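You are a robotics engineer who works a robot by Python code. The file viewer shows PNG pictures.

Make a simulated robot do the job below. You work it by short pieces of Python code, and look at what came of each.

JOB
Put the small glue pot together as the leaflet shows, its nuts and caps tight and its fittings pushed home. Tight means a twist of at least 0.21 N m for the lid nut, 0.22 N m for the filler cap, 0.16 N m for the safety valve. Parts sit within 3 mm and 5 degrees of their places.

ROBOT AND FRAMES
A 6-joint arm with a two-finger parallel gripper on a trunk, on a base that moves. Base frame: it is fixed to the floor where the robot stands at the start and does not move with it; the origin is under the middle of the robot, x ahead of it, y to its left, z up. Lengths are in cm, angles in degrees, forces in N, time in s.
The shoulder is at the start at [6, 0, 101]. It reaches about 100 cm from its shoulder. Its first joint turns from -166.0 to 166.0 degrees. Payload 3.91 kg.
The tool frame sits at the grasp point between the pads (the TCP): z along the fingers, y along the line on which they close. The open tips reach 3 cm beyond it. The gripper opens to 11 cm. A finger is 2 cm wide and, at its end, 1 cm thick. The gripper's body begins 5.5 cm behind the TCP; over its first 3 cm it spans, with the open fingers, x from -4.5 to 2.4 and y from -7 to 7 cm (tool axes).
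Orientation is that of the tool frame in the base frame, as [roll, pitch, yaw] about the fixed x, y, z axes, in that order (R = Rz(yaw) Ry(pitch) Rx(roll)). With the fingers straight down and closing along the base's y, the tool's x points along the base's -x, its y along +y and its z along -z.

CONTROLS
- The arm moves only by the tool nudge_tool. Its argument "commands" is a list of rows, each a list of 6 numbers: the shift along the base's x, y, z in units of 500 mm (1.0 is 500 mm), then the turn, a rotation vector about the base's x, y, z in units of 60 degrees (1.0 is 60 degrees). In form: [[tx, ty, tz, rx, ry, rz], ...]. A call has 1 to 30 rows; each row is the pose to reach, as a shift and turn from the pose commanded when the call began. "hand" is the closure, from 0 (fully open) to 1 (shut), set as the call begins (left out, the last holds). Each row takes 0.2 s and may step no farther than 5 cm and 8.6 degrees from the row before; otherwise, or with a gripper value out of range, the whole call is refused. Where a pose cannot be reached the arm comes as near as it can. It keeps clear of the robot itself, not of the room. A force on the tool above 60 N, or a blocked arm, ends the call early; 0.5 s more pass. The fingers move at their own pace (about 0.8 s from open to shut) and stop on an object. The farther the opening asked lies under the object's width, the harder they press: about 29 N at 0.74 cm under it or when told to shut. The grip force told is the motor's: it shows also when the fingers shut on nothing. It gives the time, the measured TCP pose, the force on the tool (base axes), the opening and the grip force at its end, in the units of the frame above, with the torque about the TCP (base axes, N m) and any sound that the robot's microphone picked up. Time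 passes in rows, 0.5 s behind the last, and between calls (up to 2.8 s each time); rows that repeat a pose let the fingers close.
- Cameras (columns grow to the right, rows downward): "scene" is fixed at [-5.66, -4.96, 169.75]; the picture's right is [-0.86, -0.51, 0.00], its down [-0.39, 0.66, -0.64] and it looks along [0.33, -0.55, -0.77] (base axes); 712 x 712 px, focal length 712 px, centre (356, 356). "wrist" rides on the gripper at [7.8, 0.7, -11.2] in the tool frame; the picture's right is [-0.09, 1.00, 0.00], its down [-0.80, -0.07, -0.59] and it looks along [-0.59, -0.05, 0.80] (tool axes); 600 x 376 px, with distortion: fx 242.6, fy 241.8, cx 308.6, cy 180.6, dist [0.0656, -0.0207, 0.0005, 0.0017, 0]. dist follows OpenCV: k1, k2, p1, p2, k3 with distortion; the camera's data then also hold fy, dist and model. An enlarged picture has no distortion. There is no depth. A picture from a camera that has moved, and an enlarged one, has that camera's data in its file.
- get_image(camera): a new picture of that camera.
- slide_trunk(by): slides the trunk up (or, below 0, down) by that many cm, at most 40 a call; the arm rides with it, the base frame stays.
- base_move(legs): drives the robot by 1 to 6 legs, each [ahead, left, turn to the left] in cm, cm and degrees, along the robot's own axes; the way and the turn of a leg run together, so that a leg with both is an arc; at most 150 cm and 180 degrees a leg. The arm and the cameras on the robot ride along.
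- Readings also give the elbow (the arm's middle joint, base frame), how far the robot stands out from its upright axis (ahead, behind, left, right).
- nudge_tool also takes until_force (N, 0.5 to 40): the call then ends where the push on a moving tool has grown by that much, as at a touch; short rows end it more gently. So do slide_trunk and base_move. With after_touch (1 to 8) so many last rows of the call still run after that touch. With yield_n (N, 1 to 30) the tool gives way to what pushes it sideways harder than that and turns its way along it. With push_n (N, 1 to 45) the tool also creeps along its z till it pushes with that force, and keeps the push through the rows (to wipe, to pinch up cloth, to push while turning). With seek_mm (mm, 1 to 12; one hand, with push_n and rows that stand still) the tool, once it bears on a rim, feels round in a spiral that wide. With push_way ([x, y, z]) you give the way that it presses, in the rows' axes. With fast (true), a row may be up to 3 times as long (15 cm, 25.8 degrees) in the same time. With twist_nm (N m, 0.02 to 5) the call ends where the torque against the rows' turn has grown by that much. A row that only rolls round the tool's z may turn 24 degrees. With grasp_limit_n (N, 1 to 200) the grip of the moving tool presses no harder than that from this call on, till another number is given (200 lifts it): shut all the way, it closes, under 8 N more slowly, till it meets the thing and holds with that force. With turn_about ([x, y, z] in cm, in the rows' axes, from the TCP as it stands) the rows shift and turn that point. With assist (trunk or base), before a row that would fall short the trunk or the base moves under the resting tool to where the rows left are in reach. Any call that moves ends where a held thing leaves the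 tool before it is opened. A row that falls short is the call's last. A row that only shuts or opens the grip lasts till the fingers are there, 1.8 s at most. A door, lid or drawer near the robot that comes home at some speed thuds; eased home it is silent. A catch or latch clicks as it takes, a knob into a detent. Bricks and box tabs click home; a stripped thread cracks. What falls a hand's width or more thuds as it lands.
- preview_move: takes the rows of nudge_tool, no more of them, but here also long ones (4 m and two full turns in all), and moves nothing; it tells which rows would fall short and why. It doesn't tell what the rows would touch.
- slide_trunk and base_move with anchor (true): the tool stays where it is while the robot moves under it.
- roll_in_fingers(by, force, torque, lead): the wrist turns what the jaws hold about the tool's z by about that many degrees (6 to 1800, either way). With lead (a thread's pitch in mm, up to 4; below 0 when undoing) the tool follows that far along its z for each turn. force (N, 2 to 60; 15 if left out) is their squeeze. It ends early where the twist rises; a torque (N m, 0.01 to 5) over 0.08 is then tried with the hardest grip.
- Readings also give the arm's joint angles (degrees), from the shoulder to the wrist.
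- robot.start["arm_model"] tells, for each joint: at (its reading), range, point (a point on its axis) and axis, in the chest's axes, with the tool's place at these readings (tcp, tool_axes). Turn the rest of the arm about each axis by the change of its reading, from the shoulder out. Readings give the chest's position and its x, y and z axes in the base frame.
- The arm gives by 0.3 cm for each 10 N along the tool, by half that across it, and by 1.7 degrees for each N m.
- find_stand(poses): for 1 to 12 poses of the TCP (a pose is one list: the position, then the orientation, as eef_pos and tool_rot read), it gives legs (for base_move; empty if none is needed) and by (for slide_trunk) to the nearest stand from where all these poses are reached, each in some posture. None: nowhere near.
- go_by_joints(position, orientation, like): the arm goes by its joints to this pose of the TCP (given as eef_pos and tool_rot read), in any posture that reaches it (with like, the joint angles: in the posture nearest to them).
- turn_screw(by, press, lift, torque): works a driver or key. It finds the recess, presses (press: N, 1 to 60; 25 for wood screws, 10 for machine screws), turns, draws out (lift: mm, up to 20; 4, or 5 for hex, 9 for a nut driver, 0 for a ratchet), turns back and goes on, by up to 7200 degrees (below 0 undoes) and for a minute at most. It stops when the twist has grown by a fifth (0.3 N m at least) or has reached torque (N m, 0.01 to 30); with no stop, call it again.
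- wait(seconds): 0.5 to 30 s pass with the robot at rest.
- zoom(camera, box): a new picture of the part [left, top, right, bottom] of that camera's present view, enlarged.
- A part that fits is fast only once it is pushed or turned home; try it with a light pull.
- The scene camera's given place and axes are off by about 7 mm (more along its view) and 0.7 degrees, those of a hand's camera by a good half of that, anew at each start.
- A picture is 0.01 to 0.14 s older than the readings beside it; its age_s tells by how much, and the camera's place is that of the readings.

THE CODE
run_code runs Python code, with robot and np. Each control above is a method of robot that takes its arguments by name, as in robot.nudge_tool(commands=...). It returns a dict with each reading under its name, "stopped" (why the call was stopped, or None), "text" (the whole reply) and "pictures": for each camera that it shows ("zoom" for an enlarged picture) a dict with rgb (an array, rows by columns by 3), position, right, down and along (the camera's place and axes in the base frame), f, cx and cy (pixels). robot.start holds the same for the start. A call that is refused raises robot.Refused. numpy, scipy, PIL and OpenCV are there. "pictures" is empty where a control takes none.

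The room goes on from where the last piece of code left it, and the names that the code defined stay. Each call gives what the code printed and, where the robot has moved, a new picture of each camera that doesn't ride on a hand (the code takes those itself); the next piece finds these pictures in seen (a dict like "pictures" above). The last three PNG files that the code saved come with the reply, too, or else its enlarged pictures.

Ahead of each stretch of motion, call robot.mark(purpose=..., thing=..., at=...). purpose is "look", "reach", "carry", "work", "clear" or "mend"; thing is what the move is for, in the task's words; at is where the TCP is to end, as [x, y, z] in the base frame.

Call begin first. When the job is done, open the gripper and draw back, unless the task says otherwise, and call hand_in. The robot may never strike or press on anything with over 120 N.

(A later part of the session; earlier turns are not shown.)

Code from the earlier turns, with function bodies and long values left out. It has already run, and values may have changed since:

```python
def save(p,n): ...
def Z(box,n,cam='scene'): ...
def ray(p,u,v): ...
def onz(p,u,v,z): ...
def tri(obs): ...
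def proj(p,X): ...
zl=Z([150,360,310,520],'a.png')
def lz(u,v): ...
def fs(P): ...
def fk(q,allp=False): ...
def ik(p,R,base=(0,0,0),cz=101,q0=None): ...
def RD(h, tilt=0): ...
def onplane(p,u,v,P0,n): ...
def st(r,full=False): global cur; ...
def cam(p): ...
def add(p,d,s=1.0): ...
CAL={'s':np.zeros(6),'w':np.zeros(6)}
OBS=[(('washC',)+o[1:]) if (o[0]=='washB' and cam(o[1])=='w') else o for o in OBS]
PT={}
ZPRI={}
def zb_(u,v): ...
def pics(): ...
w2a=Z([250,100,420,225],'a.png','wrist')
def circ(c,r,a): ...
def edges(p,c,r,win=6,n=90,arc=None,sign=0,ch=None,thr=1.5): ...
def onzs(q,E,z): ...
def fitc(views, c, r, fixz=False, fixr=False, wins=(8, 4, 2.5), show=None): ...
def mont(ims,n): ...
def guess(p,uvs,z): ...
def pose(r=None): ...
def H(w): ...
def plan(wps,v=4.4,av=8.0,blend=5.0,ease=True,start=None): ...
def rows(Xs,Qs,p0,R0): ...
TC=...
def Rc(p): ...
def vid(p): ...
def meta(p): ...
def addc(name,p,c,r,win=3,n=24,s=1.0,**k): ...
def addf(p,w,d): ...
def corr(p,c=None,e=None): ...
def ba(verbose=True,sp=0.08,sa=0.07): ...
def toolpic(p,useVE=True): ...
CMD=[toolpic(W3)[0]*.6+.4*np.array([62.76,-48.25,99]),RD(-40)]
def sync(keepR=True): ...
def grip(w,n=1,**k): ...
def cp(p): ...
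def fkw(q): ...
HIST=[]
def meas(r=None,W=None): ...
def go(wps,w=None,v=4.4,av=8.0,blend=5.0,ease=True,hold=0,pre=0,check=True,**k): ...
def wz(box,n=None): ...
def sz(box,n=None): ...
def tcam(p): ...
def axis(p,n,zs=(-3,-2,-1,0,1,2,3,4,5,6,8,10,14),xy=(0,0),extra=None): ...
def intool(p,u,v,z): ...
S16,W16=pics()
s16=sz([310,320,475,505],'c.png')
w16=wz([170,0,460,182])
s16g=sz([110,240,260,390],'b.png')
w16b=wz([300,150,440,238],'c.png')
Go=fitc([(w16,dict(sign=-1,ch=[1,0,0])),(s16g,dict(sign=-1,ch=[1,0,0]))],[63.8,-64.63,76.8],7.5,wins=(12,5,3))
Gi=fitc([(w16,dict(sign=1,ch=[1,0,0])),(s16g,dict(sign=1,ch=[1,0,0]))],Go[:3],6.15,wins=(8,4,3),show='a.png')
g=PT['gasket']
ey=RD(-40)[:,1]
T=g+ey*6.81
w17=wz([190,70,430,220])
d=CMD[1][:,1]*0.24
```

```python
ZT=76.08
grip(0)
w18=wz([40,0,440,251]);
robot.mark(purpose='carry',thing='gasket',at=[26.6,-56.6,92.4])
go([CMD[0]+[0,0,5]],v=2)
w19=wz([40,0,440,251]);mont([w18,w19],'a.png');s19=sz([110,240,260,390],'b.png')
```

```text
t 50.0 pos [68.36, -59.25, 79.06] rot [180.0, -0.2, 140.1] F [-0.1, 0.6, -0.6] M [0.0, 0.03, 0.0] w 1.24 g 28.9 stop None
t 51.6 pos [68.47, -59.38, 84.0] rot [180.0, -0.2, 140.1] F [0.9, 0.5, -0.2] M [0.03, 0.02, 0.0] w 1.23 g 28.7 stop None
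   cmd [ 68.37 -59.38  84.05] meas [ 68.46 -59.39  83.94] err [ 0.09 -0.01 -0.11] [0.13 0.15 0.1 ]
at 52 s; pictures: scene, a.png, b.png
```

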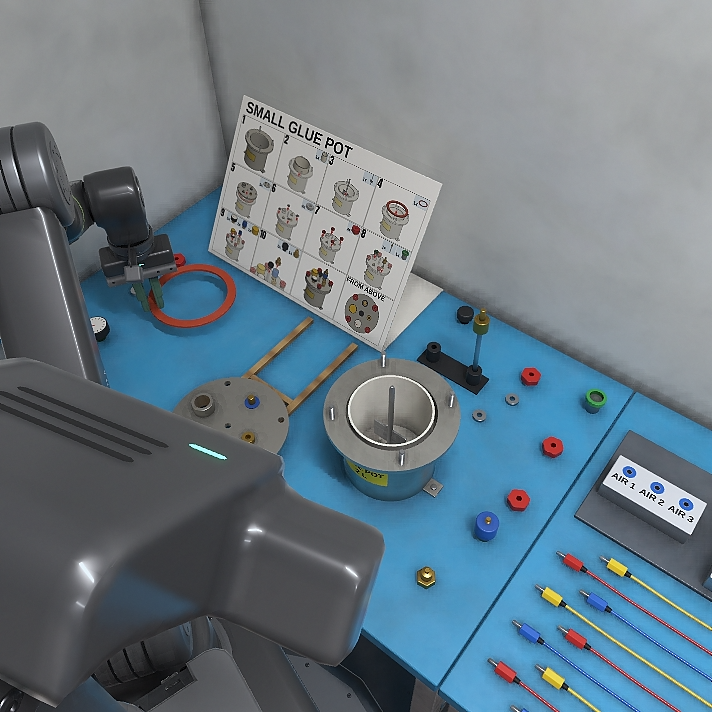

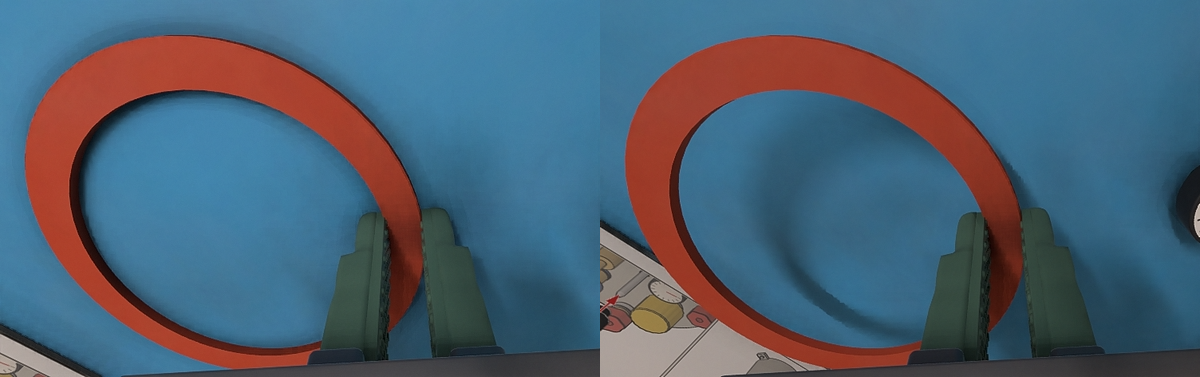

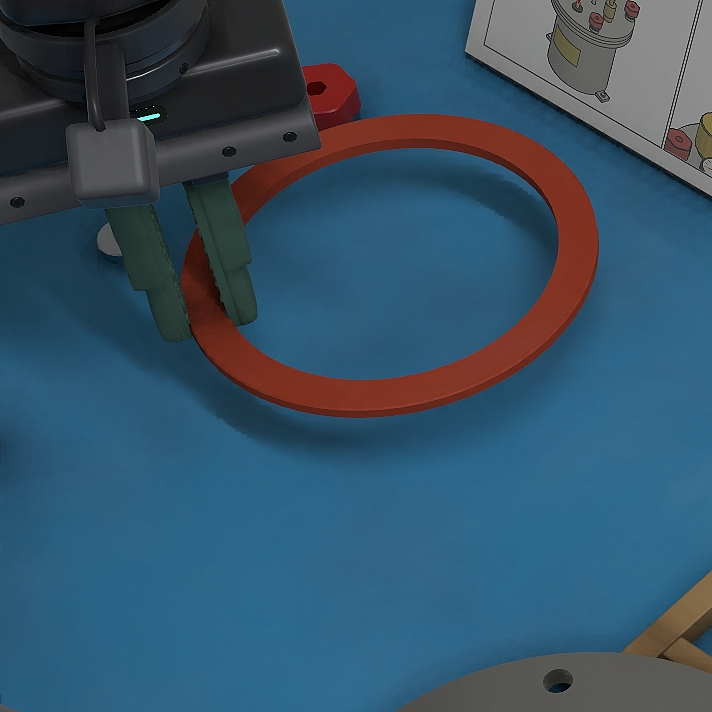

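```python
def tq(p):
    # picture placed by a nominal upright tool at the origin (x,y as the tool's when heading 180 => use RD(h))
    q=meta(p);q['rgb']=p['rgb'];R=CMD[1];q['position']=CMD[0]+R@TC['position']
    for k in('right','down','along'): q[k]=R@TC[k]
    return corr(q,CAL['w'],np.zeros(6))
q=tq(w19);x=fitc([(q,dict(sign=1,ch=[1,0,0],arc=(110,330)))],CMD[0]+CMD[1]@[0,-6.85,2.55],6.157,fixr=True,wins=(10,5,3))
GT=CMD[1].T@(x[:3]-CMD[0]);print('ring in tool',GT)
LC=np.array([19.97,-55.8,0]);R1=RD(-97.3);T=LC-R1@GT;print(T)
go([(CMD[0]+[-4,1,14],RD(-48)),([40,-56.5,102],RD(-80)),([T[0],T[1],101.5],R1),([T[0],T[1],95.6],R1)],blend=[6,8,2],v=4)
w20=wz([40,0,440,251],'a.png');s20=sz([310,320,475,505],'b.png')
```

```text
circle [64.203, -64.704, 81.6, 6.157] n [90] med 0.02
ring in tool [-0.23 -6.75  2.45]
[ 26.7  -56.43   2.45]
t 56.1 pos [26.57, -56.44, 95.68] rot [180.0, -0.1, 82.6] F [0.6, 0.0, 0.1] M [-0.02, 0.01, -0.02] w 1.23 g 29.1 stop None
   cmd [ 26.7  -56.43  95.6 ] meas [ 26.59 -56.51  95.61] err [-0.11 -0.08  0.01] [ 0.1  -0.01 -0.1 ]
at 56 s; pictures: scene, a.png, b.png
```

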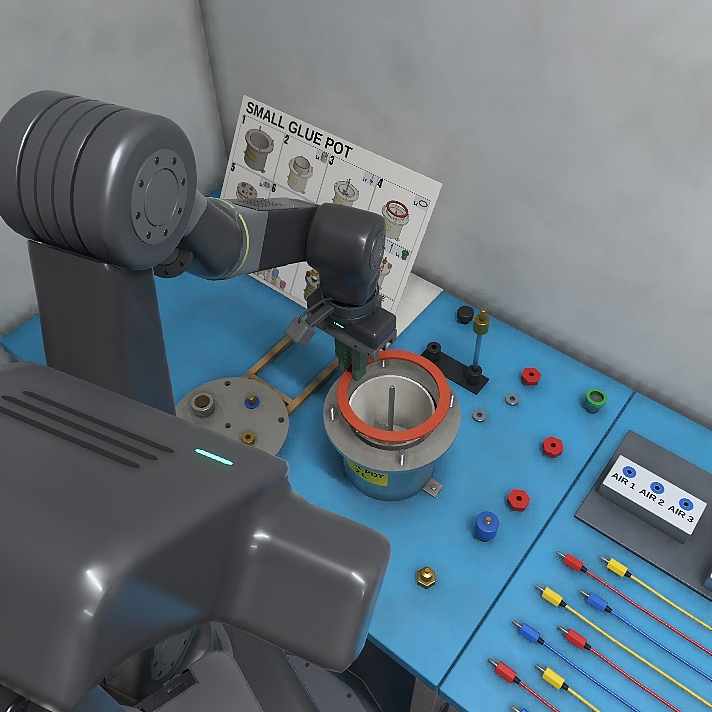

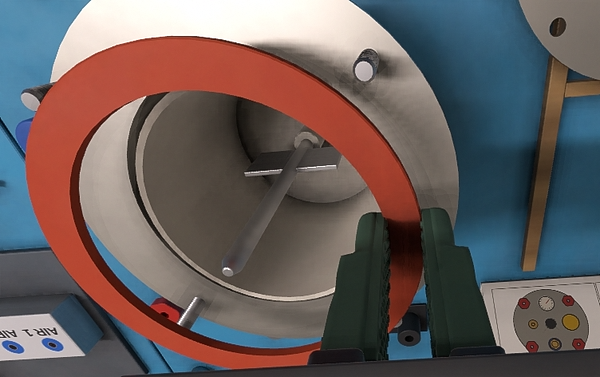

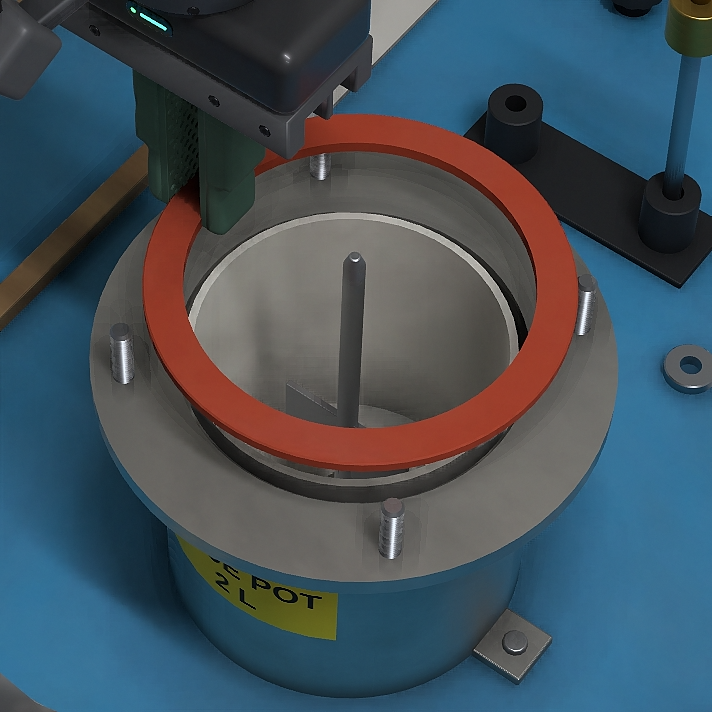

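```python
add(w20,dict(s_pp=(364,70),s_mp=(29,100),s_mm=(184,326),stir2=(228,271),lh_mm=(557,27)),1.5);add(s20,dict(stir2=(354.5,256)))
m=meas()
x=fitc([(w20,dict(sign=1,ch=[1,0,-1],arc=(50,270)))],m+CMD[1]@GT,6.157,fixr=True,wins=(10,5,3));addc('ring20',w20,x[:3],6.157,sign=1,ch=[1,0,-1],arc=(50,170))
x=fitc([(s20,dict(sign=1,ch=[1,0,0],arc=(30,200)))],x[:3],6.157,fixr=True,fixz=True,wins=(8,4,3),show='a.png');addc('ring20',s20,x[:3],6.157,sign=1,ch=[1,0,0],arc=(30,200))
y=fitc([(s16,dict(sign=-1))],[19.97,-55.8,89.35],5.99,fixr=True,fixz=True,wins=(6,3));addc('lrim',s16,y[:3],5.99,sign=-1)
y=fitc([(w20,dict(sign=-1,arc=(150,290)))],[19.97,-55.8,89.35],5.99,fixr=True,fixz=True,wins=(5,3),show='b.png');addc('lrim',w20,y[:3],5.99,sign=-1,arc=(150,290))
ba(['ring20','lrim','flange','stir2','s_pp','s_mp','s_mm','s_pm'])
```

```text
circle [19.865, -55.955, 93.089, 6.157] n [90] med 0.02
circle [19.842, -55.937, 93.089, 6.157] n [90] med 0.23
circle [19.952, -55.755, 89.35, 5.98] n [90] med 0.04
circle [20.066, -55.741, 89.35, 5.99] n [88] med 0.04
cal s [-0.16 -0.12 -0.04 -0.32 -0.45  0.5 ] [0.14 0.13 0.19 0.06 0.07 0.07] 
cal w [-0.29 -0.54  0.93  0.12  0.19 -0.09] [0.03 0.05 0.11 0.07 0.08 0.07] rms 0.5171231305932716
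  resid s_mm w [ 28. -49. 107.] [-6.09  9.17]
finger resid mm [[-0.1, 0.1], [0.1, 0.2], [0.0, 0.1], [-0.1, -0.2], [-0.0, 0.0], [-0.0, -0.0], [-0.1, 0.0], [-0.0, 0.0], [0.1, -0.0], [0.1, -0.2]] [0.97 0.07 2.94]
s_pm [ 24.92 -62.36  91.74] [0.05 0.08 0.14] 0
s_pp [ 26.45 -50.7   91.73] [0.05 0.06 0.14] 0
s_mm [ 13.36 -60.79  91.72] [0.07 0.09 0.14] 0
s_mp [ 14.84 -49.15  91.74] [0.06 0.06 0.14] 0
stir2 [ 20.   -55.77  94.52] [0.06 0.08 0.15] 0
flange [ 19.87 -55.75  88.96] [0.05 0.06 0.14] 9.481
lrim [ 19.98 -55.81  89.26] [0.05 0.07 0.14] 5.983
ring20 [ 19.84 -55.96  93.06] [0.05 0.07 0.14] 6.162
at 56 s; pictures: a.png, b.png
```

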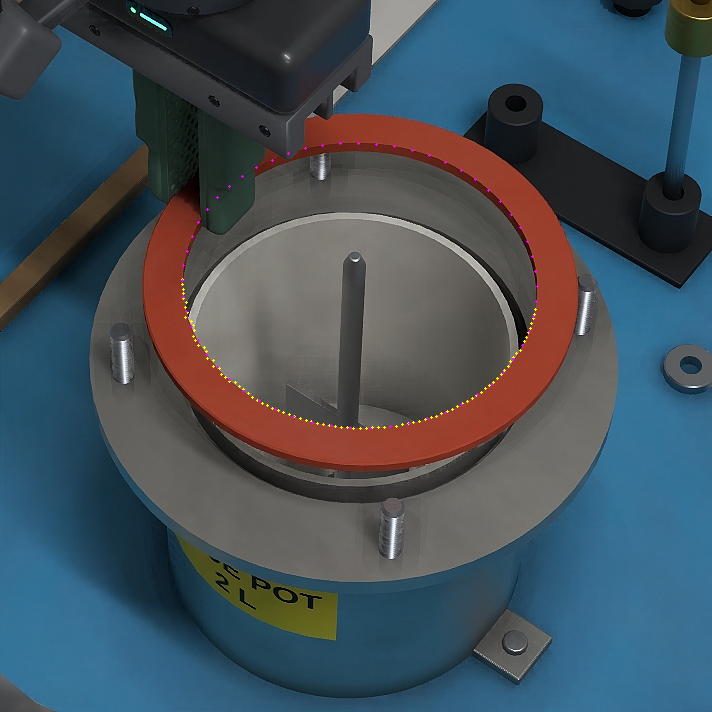

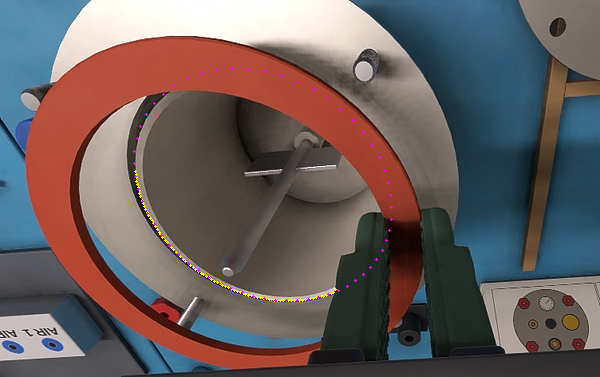

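```python
OBS=[o for o in OBS if not(o[0]=='s_mm' and vid(o[1])==vid(w20))]
go([CMD[0]+[0.05,0.14,-0.8],CMD[0]+[0.05,0.14,-3.0]],v=1.2,blend=.3)
w21=wz([40,0,440,251],'a.png');s21=sz([310,320,475,505]);m=meas()
x=fitc([(s21,dict(sign=1,ch=[1,0,-1],arc=(30,200)))],m+CMD[1]@GT,6.16,fixr=True,fixz=True,wins=(8,4,3),show='b.png')
```

```text
t 57.5 pos [26.78, -56.23, 92.41] rot [180.0, -0.1, 82.6] F [0.0, 0.3, -0.1] M [0.03, 0.01, -0.03] w 1.23 g 29.0 stop None
   cmd [ 26.75 -56.29  92.6 ] meas [ 26.83 -56.37  92.37] err [ 0.08 -0.08 -0.23] [ 0.1  -0.01 -0.1 ]
circle [20.099, -55.793, 89.92, 6.16] n [90] med 0.0
at 58 s; pictures: scene, a.png, b.png
```

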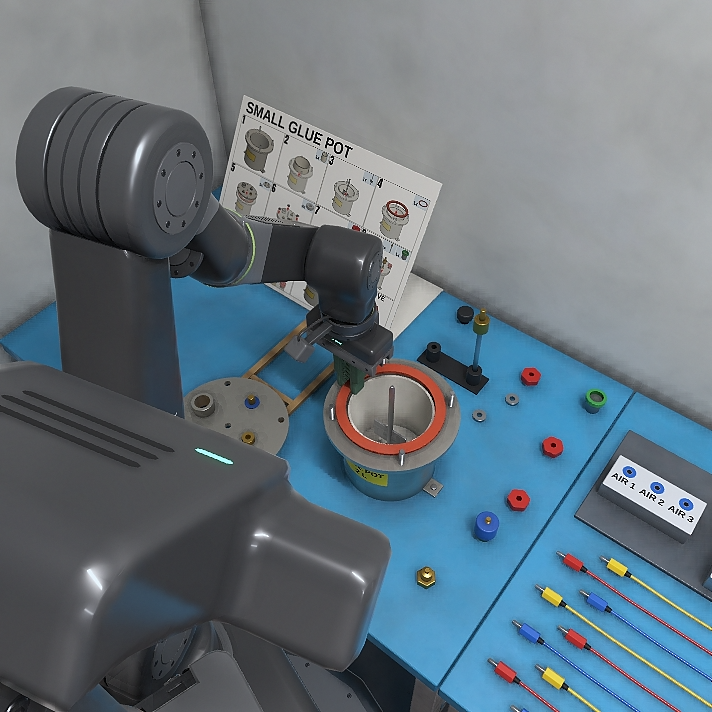

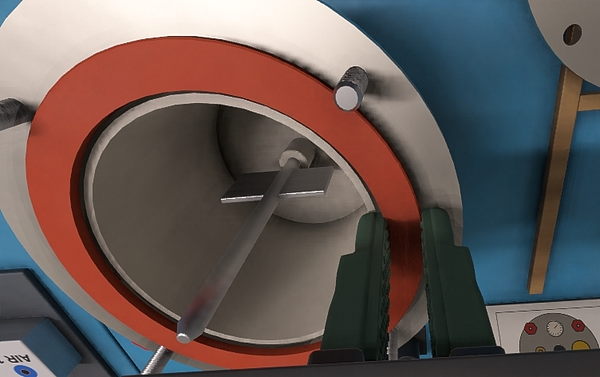

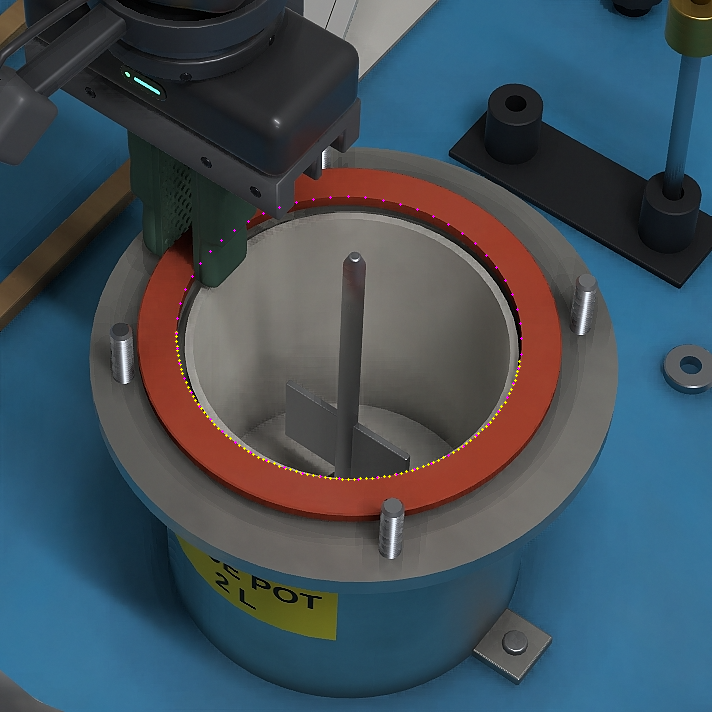

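```python
go([CMD[0]+[-0.06,0,-0.1],CMD[0]+[-0.06,0,-0.8]],v=0.25,blend=.05,ease=False,until_force=2.5)
w21=wz([40,0,440,251],'a.png');s21=sz([310,320,475,505]);m=meas()
x=fitc([(s21,dict(sign=1,ch=[1,0,-1],arc=(30,200)))],m+CMD[1]@GT-[0,0,.05],6.16,fixr=True,fixz=True,wins=(8,4,3),show='b.png')
```

```text
t 58.6 pos [26.77, -56.38, 92.29] rot [-179.9, -0.1, 82.6] F [0.3, 1.5, 1.4] M [-0.01, 0.0, -0.02] w 1.23 g 29.0 stop stopped in row 3: the force on the tool changed by as much as was asked; the commanded pose now lies on the row's line, as far along as the tool got
   cmd [ 26.69 -56.29  92.22] meas [ 26.81 -56.49  92.22] err [ 0.12 -0.2  -0.  ] [ 0.11  0.09 -0.1 ]
circle [20.077, -55.829, 89.721, 6.16] n [90] med 0.01
at 59 s; pictures: scene, a.png, b.png
```

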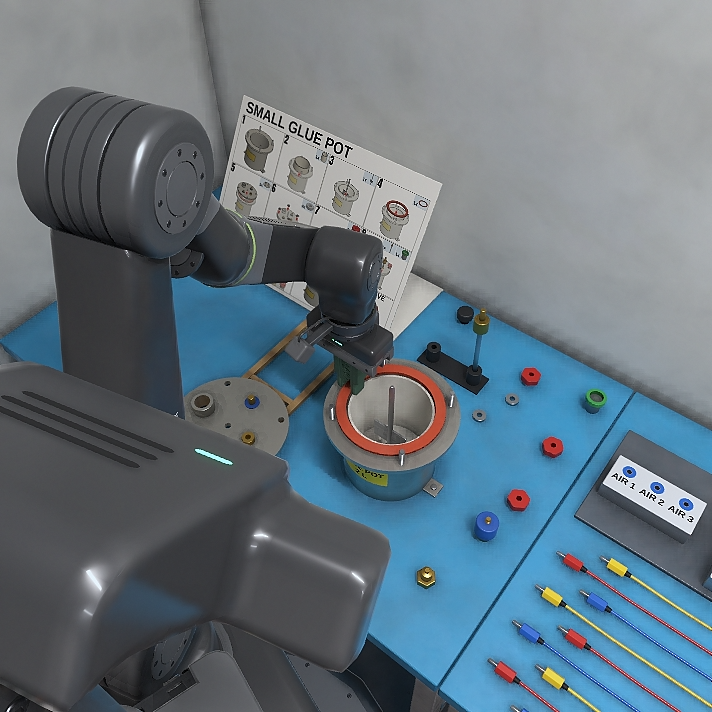

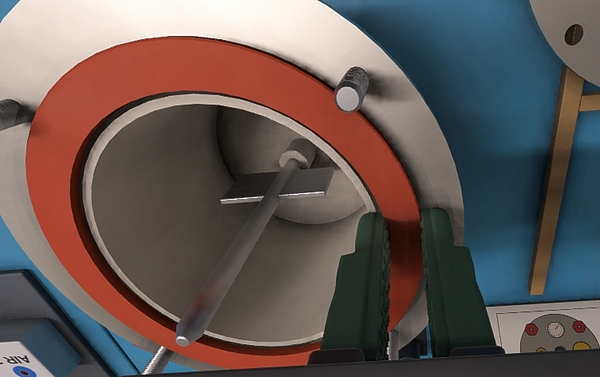

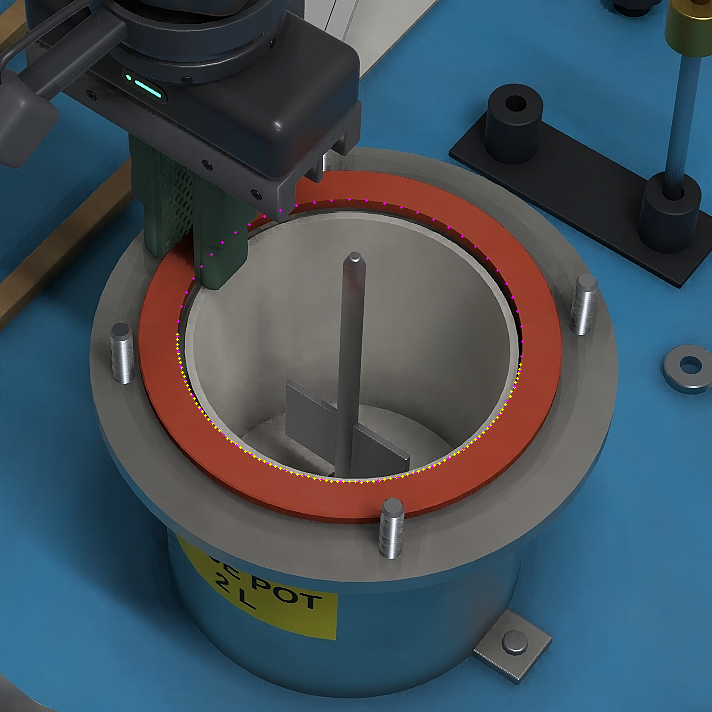

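```python
go([CMD[0]+[-0.13,0.04,0.04]])
robot.mark(purpose='clear',thing='gasket',at=[26.6,-56.3,96])
grip(2.4)
s22=sz([310,320,475,505]);w22=wz([40,0,440,251],'a.png')
x=fitc([(s22,dict(sign=1,ch=[1,0,-1],arc=(30,200)))],[20,-55.8,89.4],6.16,fixr=True,fixz=True,wins=(8,4,3),show='b.png')
```

```text
t 59.1 pos [26.47, -56.18, 92.36] rot [180.0, -0.1, 82.6] F [0.0, -0.2, 0.0] M [0.03, 0.01, -0.02] w 1.23 g 28.8 stop None
   cmd [ 26.56 -56.25  92.26] meas [ 26.5  -56.31  92.33] err [-0.06 -0.06  0.07] [ 0.1  -0.01 -0.1 ]
t 59.9 pos [26.47, -56.13, 92.32] rot [180.0, -0.2, 82.6] F [-0.3, 0.2, 0.4] M [0.0, 0.01, -0.01] w 2.4 g 0.5 stop None
circle [19.899, -55.74, 89.4, 6.16] n [90] med 0.02
at 60 s; pictures: scene, a.png, b.png
```

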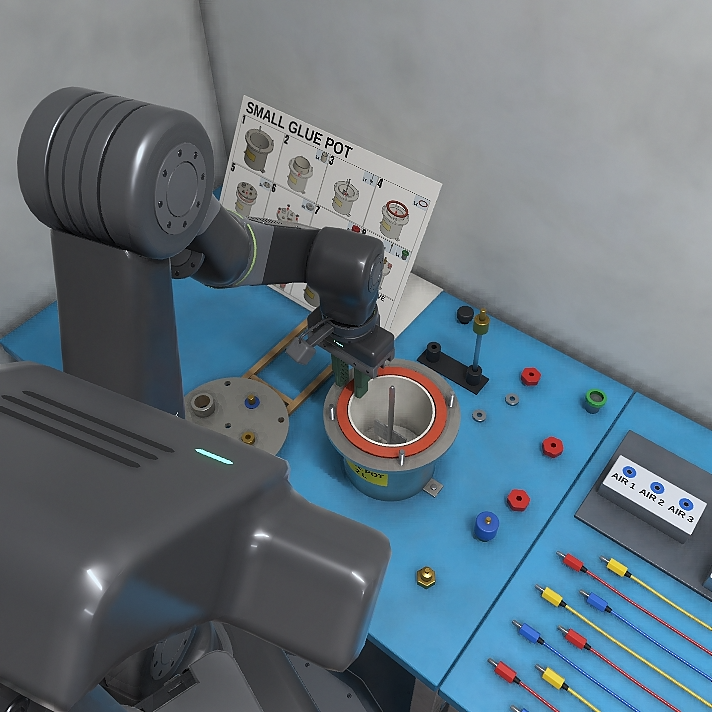

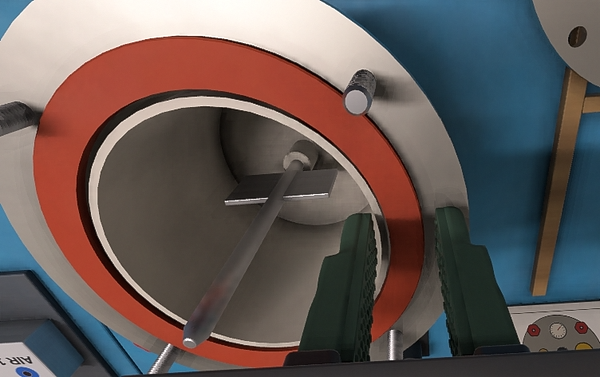

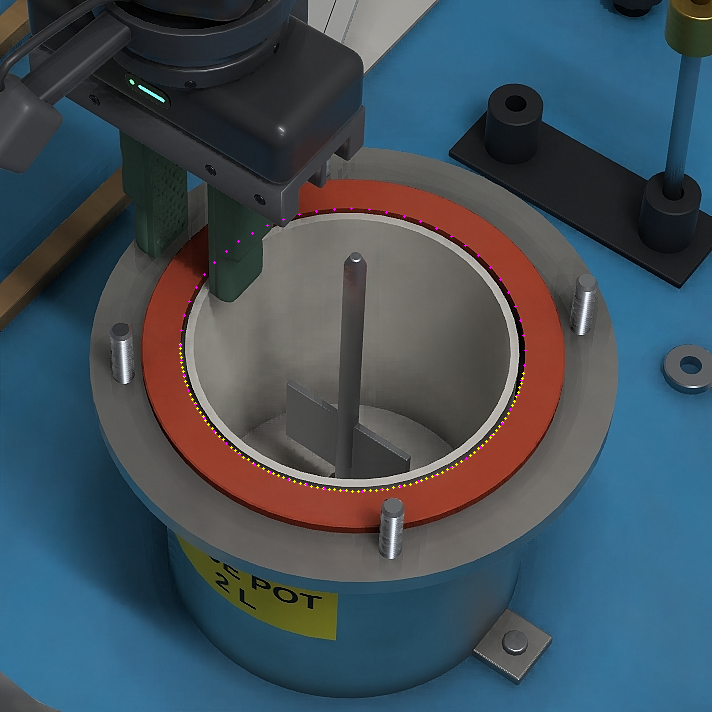

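```python
robot.mark(purpose='reach',thing='lid',at=[44.0,-47.6,81])
go([CMD[0]+[0.3,0,6],[38,-50,97],[43.95,-47.6,86.5]],w=3.4,blend=[2,6],v=4)
S23,W23=pics();save(W23,'a.png');w23=wz([150,0,470,200],'b.png');s23=sz([150,360,310,520],'c.png')
```

```text
t 62.4 pos [44.19, -47.62, 86.54] rot [-179.9, -0.2, 82.6] F [-0.8, -0.2, -0.2] M [-0.02, 0.03, -0.01] w 3.37 g 0.1 stop None
   cmd [ 43.95 -47.6   86.5 ] meas [ 44.07 -47.72  86.45] err [ 0.12 -0.12 -0.05] [ 0.21  0.07 -0.1 ]
at 62 s; pictures: scene, a.png, b.png, c.png
```

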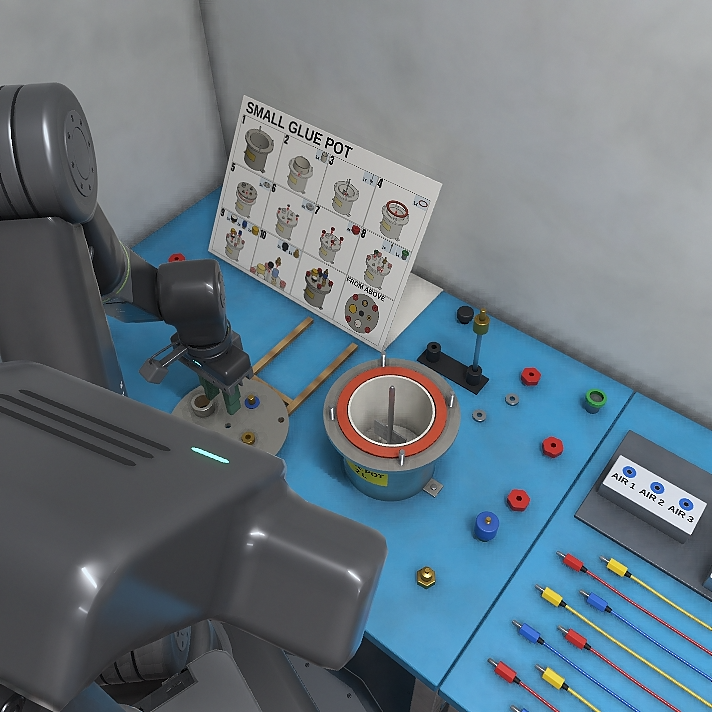

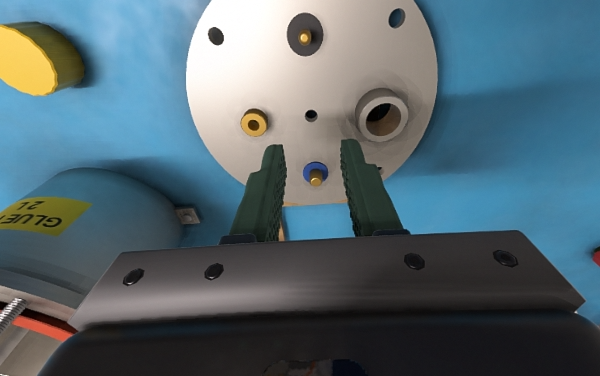

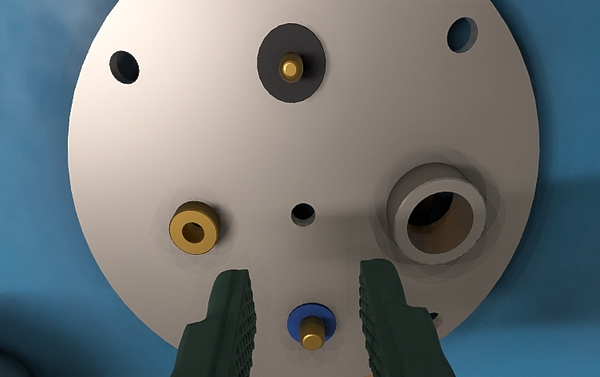

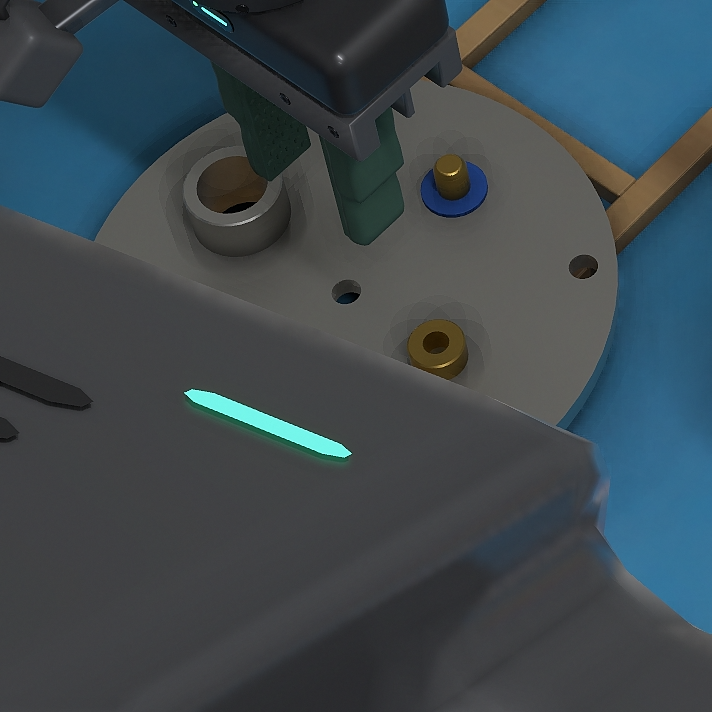

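```python
add(w23,dict(lc=(303,214.5),lh_mp=(124.3,67.3),lh_pp=(462,35),lboss=(193,232),lneck=(440.5,221.5),lblue=(313,342),lblack=(290,69)))
ZPRI['gasket']=(76.52,0.08)
ba(['lc','lh_mp','lh_pp','lh_mm','lh_pm','lboss','lneck','lblue','lblack','flange'])
w23n=wz([335,70,435,150],'a.png');w23b=wz([215,90,335,165],'b.png')
q=corr(w23)
Ld=fitc([(w23,dict(arc=(-40,220)))],PT['lc'],9.5,fixz=True,wins=(8,4,3))
Nk=fitc([(w23n,dict(sign=1)),(zl,dict(sign=1))],PT['lneck'],1.3,wins=(8,4,3))
No=fitc([(w23n,dict(arc=(200,380)))],Nk[:3],1.8,fixz=True,wins=(12,6,3))
Bo=fitc([(w23b,dict(arc=(140,400)))],PT['lboss'],0.95,fixz=True,wins=(10,6,3))
Bi=fitc([(w23b,dict(sign=1))],PT['lboss'],0.4,fixz=True,wins=(6,3))
Ch=fitc([(w23b,dict(sign=1))],PT['lc'],0.47,fixz=True,wins=(6,3))
Sh=fitc([(w23,dict(sign=1))],PT['lh_mp'],0.5,fixz=True,wins=(4,3))
print(toolpic(w23)[0])
```

```text
cal s [-0.12 -0.12 -0.15 -0.34 -0.46  0.49] [0.14 0.12 0.18 0.06 0.07 0.07] 
cal w [-0.29 -0.53  0.92  0.15  0.21 -0.09] [0.03 0.05 0.07 0.07 0.08 0.07] rms 0.4526379051272935
finger resid mm [[-0.1, 0.1], [0.1, 0.2], [0.0, 0.1], [-0.1, -0.3], [-0.0, 0.0], [-0.1, -0.0], [-0.1, 0.0], [-0.0, 0.0], [0.0, -0.0], [0.1, -0.2]] [0.97 0.07 2.93]
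lc [ 44.07 -47.58  77.82] [0.05 0.05 0.1 ] 0
lh_pm [ 49.1  -54.15  77.82] [0.05 0.06 0.1 ] 0
lh_mm [ 37.47 -52.61  77.82] [0.05 0.06 0.1 ] 0
lh_pp [ 50.64 -42.54  77.82] [0.06 0.05 0.1 ] 0
lh_mp [ 39.02 -41.    77.81] [0.05 0.05 0.1 ] 0
lboss [ 39.61 -46.99  78.82] [0.05 0.06 0.11] 0
lblue [ 43.35 -53.03  79.4 ] [0.05 0.06 0.12] 0
lblack [ 44.78 -42.15  79.34] [0.05 0.05 0.12] 0
lneck [ 49.32 -48.33  79.63] [0.08 0.07 0.15] 0
flange [ 19.83 -55.74  88.92] [0.05 0.06 0.09] 9.492
circle [44.065, -47.627, 77.817, 9.489] n [61] med 0.05
circle [49.232, -48.31, 79.758, 1.248] n [90, 90] med 0.25
circle [49.205, -48.3, 79.758, 1.716] n [90] med 0.28
circle [39.597, -47.023, 78.822, 0.956] n [90] med 0.27
circle [39.616, -47.018, 78.822, 0.456] n [90] med 0.1
circle [44.069, -47.61, 77.817, 0.514] n [90] med 0.01
circle [39.024, -41.029, 77.814, 0.509] n [90] med 0.02
[ 44.04 -47.95  86.52]
at 62 s; pictures: a.png, b.png
```

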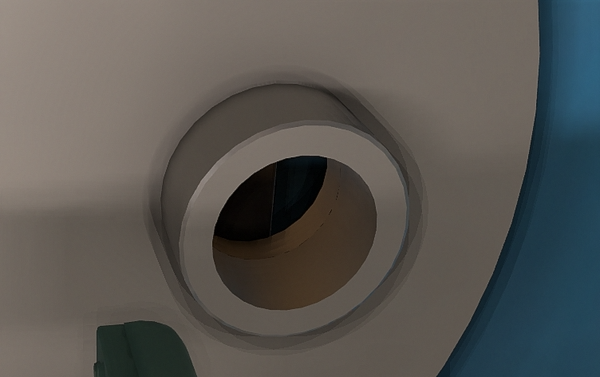

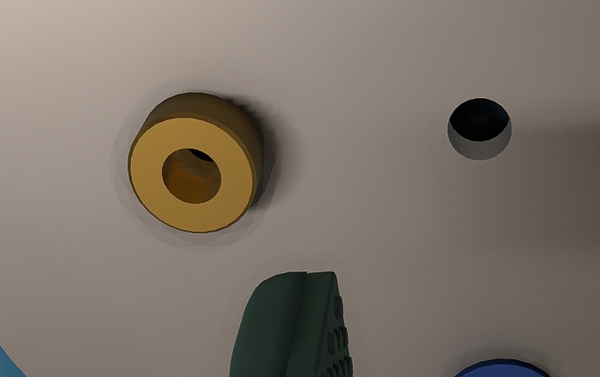

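```python
d=np.array([-0.02,0.3,0])
go([CMD[0]+d+[0,0,-3],CMD[0]+d+[0,0,-5.0]],v=2,blend=1,w=4.0)
go([CMD[0]+[0,0,-1.0]],v=0.3,ease=False,until_force=2.5)
w24=wz([150,40,470,240]);axis(w24,'a.png',zs=(0,3))
```

```text
t 63.7 pos [44.07, -47.44, 81.43] rot [-179.9, -0.3, 82.5] F [-0.3, -0.9, -0.1] M [0.0, 0.04, 0.02] w 3.98 g 0.0 stop None
   cmd [ 43.93 -47.3   81.5 ] meas [ 44.06 -47.43  81.38] err [ 0.13 -0.13 -0.12] [ 0.31  0.06 -0.2 ]
t 65.2 pos [43.94, -47.24, 80.85] rot [-179.8, -0.3, 82.7] F [0.3, 0.9, 2.1] M [0.03, -0.01, 0.06] w 3.97 g 0.1 stop stopped in row 4: the force on the tool changed by as much as was asked; the commanded pose now lies on the row's line, as far along as the tool got
   cmd [ 43.93 -47.3   80.8 ] meas [ 43.92 -47.32  80.79] err [-0.01 -0.02 -0.  ] [0.32 0.16 0.  ]
at 65 s; pictures: scene, a.png
```

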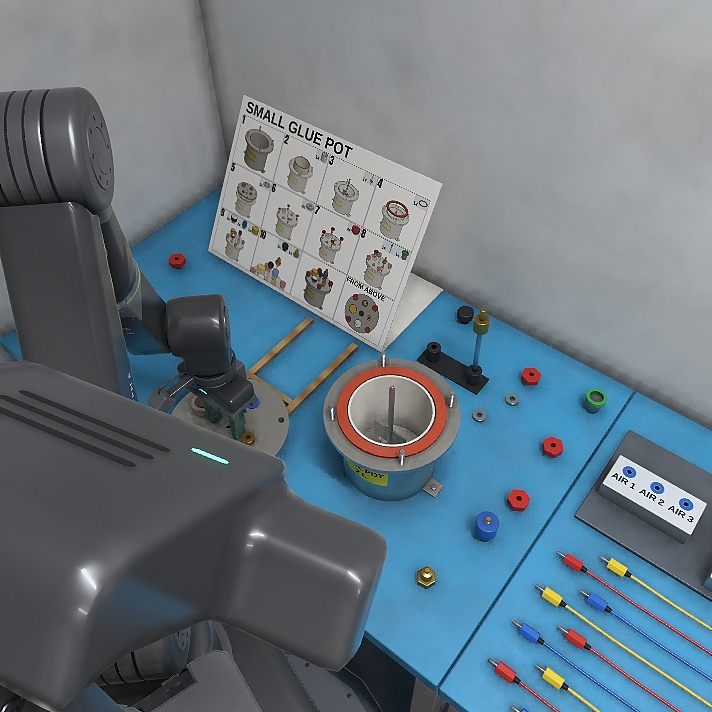

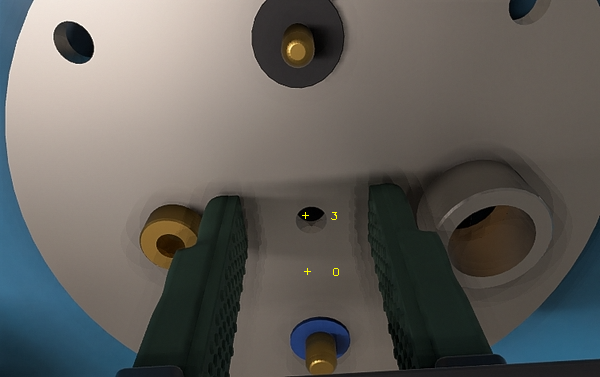

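```python
robot.mark(purpose='work',thing='lid: spread the fingers between neck and boss',at=list(CMD[0]))
grip(6.3)
w24=wz([110,0,510,251])
robot.mark(purpose='carry',thing='lid',at=[19.85,-55.75,93.1])
go([CMD[0]+[0,0,1.8]],v=1.0)
w25=wz([110,0,510,251]);mont([w24,w25],'a.png');s25=sz([150,330,310,490],'b.png')
```

```text
t 70.4 pos [43.98, -47.24, 80.86] rot [179.8, 0.0, 82.6] F [1.3, 0.0, 2.3] M [-0.01, 0.02, 0.0] w 5.3 g 0.1 stop None
t 71.9 pos [43.91, -47.32, 82.43] rot [179.9, -0.1, 82.6] F [-0.2, 0.4, -6.1] M [0.01, 0.05, 0.0] w 5.29 g 0.1 stop None
   cmd [ 43.93 -47.3   82.59] meas [ 43.94 -47.35  82.45] err [ 0.01 -0.05 -0.15] [ 0.09 -0.11 -0.1 ]
at 73 s; pictures: scene, a.png, b.png
```

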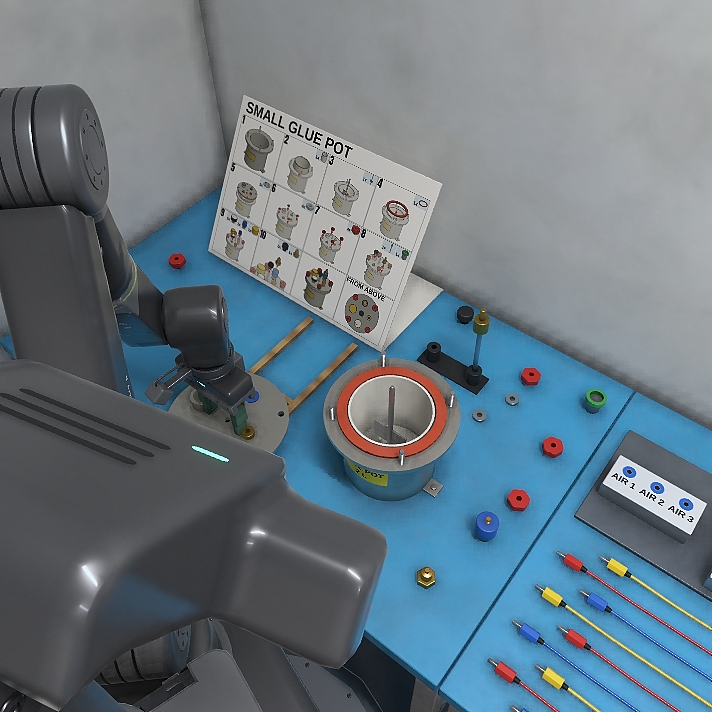

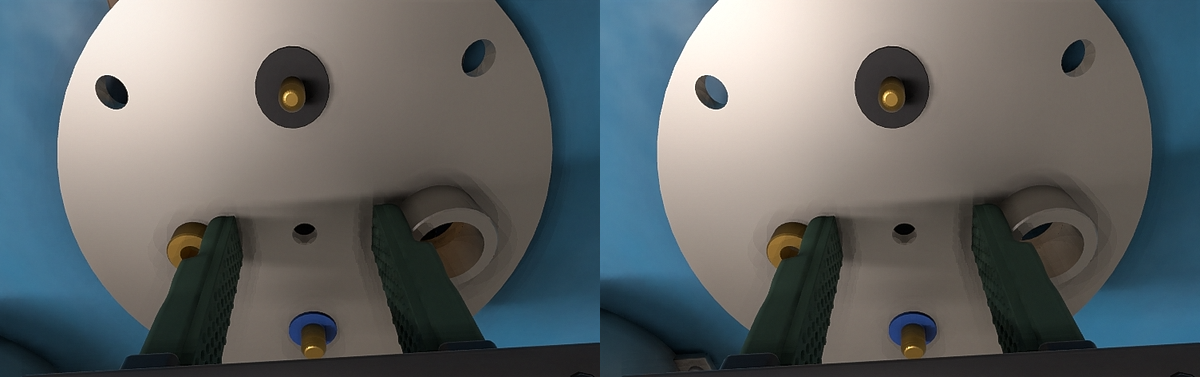

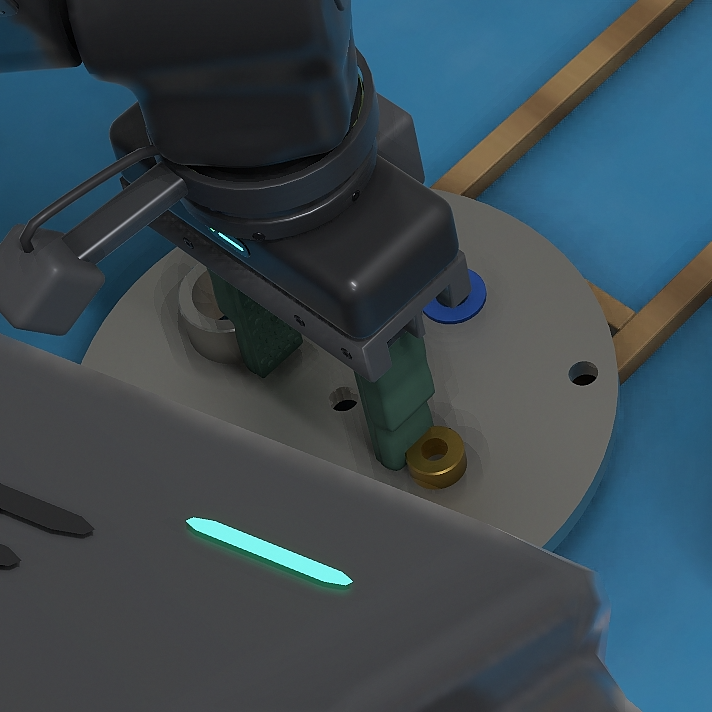

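```python
def lidfit(p):
    q=tq(p);z=CMD[0][2]-2.97;o={}
    for n,uv in dict(c=(304,233),mp=(111.5,92),pp=(478,58)).items():
        c=onz(q,*uv,z);x=fitc([(q,dict(sign=1))],c,0.51,fixz=True,fixr=True,wins=(4,2.5));o[n]=CMD[1].T@(x[:3]-CMD[0])
    return o
LT=lidfit(w25);print(LT,np.linalg.norm(LT['mp']-LT['pp']),np.degrees(np.arctan2(*(LT['pp']-LT['mp'])[:2])),(LT['mp']+LT['pp'])/2-LT['c'])
sd=(PT['s_pp']-PT['s_mp']+PT['s_pm']-PT['s_mm']);sd2=(PT['s_pp']-PT['s_pm']+PT['s_mp']-PT['s_mm']);print(np.degrees(np.arctan2(sd[1],sd[0])),np.degrees(np.arctan2(sd2[1],sd2[0]))-90,np.mean([PT[k] for k in('s_pp','s_mp','s_pm','s_mm')],0),PT['stir2'])
T=np.array([19.88,-55.74,0])-CMD[1]@LT['c']
go([CMD[0]+[-1,-0.5,18.5],[T[0],T[1],101.5],[T[0],T[1],99.2]],blend=[6,1.5],v=3.2)
w26=wz([110,0,510,251],'a.png');s26=sz([310,300,475,485],'b.png');w26c=wz([270,125,350,175],'c.png')
```

```text
circle [43.883, -47.438, 79.625, 0.51] n [90] med 0.27
circle [38.846, -40.89, 79.625, 0.51] n [90] med 0.0
circle [50.421, -42.392, 79.625, 0.51] n [90] med 0.01
{'c': array([-0.14, -0.03,  2.97]), 'mp': array([ 5.71, -5.86,  2.97]), 'pp': array([5.69, 5.81, 2.97])} 11.67188197700184 -0.09527185659196677 [ 5.85  0.01 -0.  ]
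-7.638645064481278 -7.457811240375719 [ 19.84 -55.73  91.73] [ 19.97 -55.78  94.46]
t 78.2 pos [19.99, -55.89, 98.74] rot [179.8, -0.1, 82.6] F [-0.1, 0.7, -6.1] M [0.04, -0.03, 0.02] w 5.29 g 0.0 stop None
   cmd [ 19.93 -55.6   99.2 ] meas [ 19.9  -55.92  98.74] err [-0.02 -0.32 -0.46] [ 0.07 -0.21 -0.1 ]
at 79 s; pictures: scene, a.png, b.png, c.png
```

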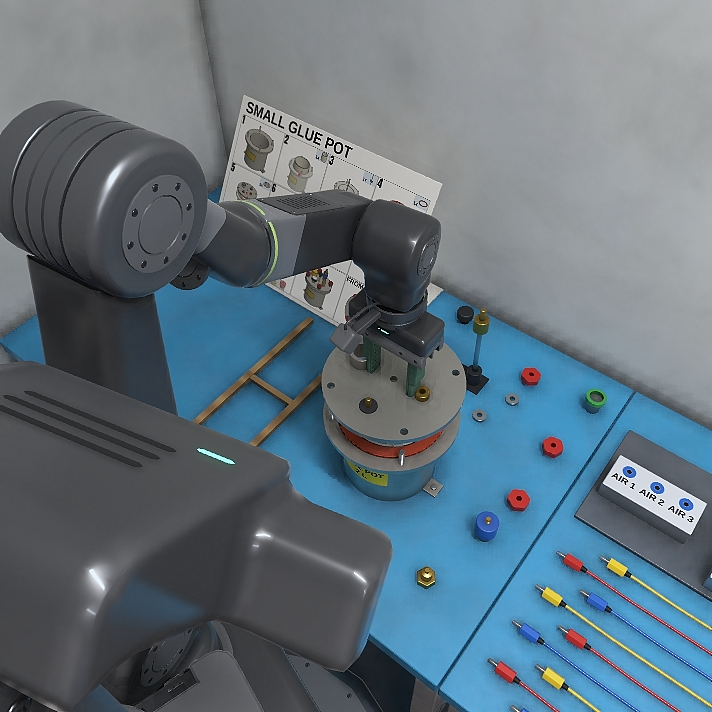

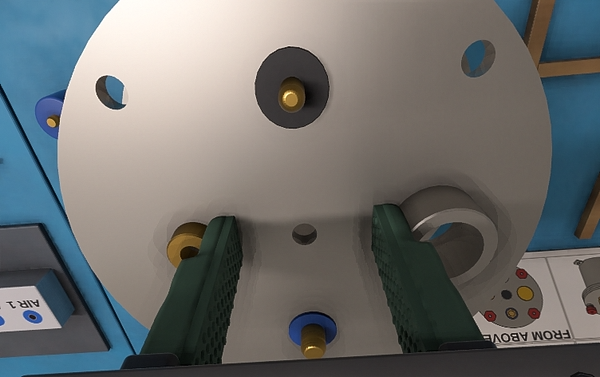

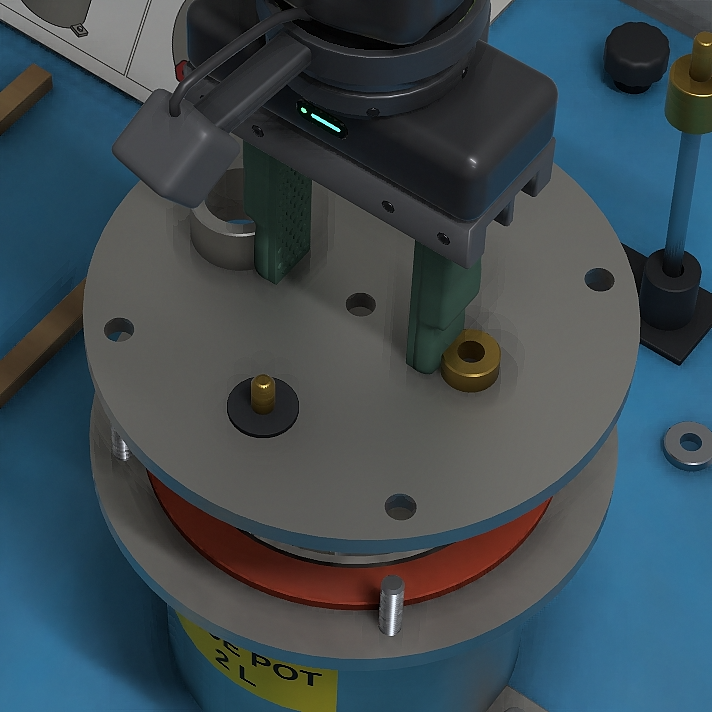

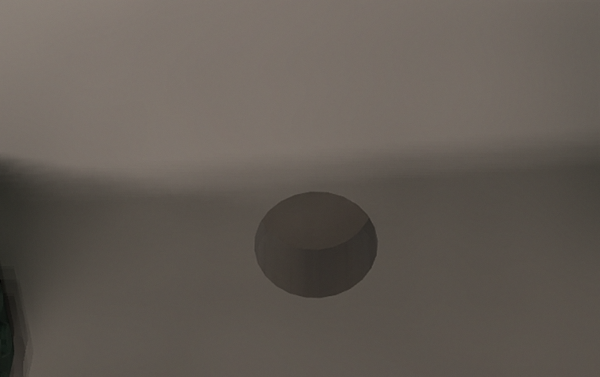

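```python
def lidscene(p,z,uvs):
    q=corr(p);o={}
    for n,uv in uvs.items():
        o[n]=fitc([(p,dict(sign=0))],onz(q,*uv,z),0.51,fixz=True,fixr=True,wins=(3,2))[:3]
    for n in ('pp','mp','mm'):
        if n in o: print(n,o[n]-PT['s_'+n])
    if 'c' in o: print('c',o['c'],o['c']-PT['stir2'])
    return o
o=lidscene(s26,95.77,dict(pp=(119,329),mp=(400.5,507),mm=(599,279.5),c=(360.5,304)))
print(np.linalg.norm(o['pp']-o['mm']),np.linalg.norm(PT['s_pp']-PT['s_mm']),np.linalg.norm(PT['lh_pp']-PT['lh_mm']))
print('stirrer now',onz(corr(s22),356,256.5,94.46))
```

```text
circle [26.504, -51.034, 95.77, 0.51] n [90] med 0.04
circle [14.872, -49.507, 95.77, 0.51] n [90] med 0.04
circle [13.353, -61.132, 95.77, 0.51] n [90] med 0.01
circle [19.927, -56.082, 95.77, 0.51] n [90] med 0.05
pp [ 0.09 -0.36  4.04]
mp [ 0.08 -0.37  4.03]
mm [ 0.08 -0.37  4.04]
c [ 19.93 -56.08  95.77] [-0.05 -0.3   1.31]
16.580392455833636 16.561562266640024 16.57754483561454
stirrer now [ 19.92 -55.81  94.46]
at 79 s; pictures: none, as the robot has not moved
```

```python
d=np.array([-0.04,0.27,0])
go([CMD[0]+d+[0,0,-0.15],CMD[0]+d+[0,0,-2.8]],v=0.5,blend=.05,ease=False,until_force=3)
m=meas();s27=sz([310,300,475,485],'b.png');w27=wz([110,0,510,251],'a.png')
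def lidscene2(p,z):
    o={}
    for n in ('pp','mp','mm'):
        c=np.r_[PT['s_'+n][:2],z];o[n]=fitc([(p,dict(sign=0))],c,0.51,fixz=True,fixr=True,wins=(8,4,2))[:3];print(n,o[n]-PT['s_'+n])
    return o
o=lidscene2(s27,m[2]-2.97)
```

```text
t 83.1 pos [19.9, -55.34, 96.13] rot [179.9, -0.1, 82.6] F [-0.1, -0.8, -5.9] M [0.03, 0.0, -0.01] w 5.29 g 0.1 stop None
   cmd [ 19.89 -55.33  96.4 ] meas [ 19.86 -55.38  96.1 ] err [-0.03 -0.05 -0.3 ] [ 0.09 -0.11 -0.1 ]
circle [26.369, -50.441, 93.129, 0.51] n [90] med 0.01
pp [-0.04  0.24  1.4 ]
circle [14.748, -48.91, 93.129, 0.51] n [90] med 0.02
mp [-0.05  0.23  1.39]
circle [13.224, -60.511, 93.129, 0.51] n [90] med 0.02
mm [-0.05  0.25  1.4 ]
at 84 s; pictures: scene, b.png, a.png
```

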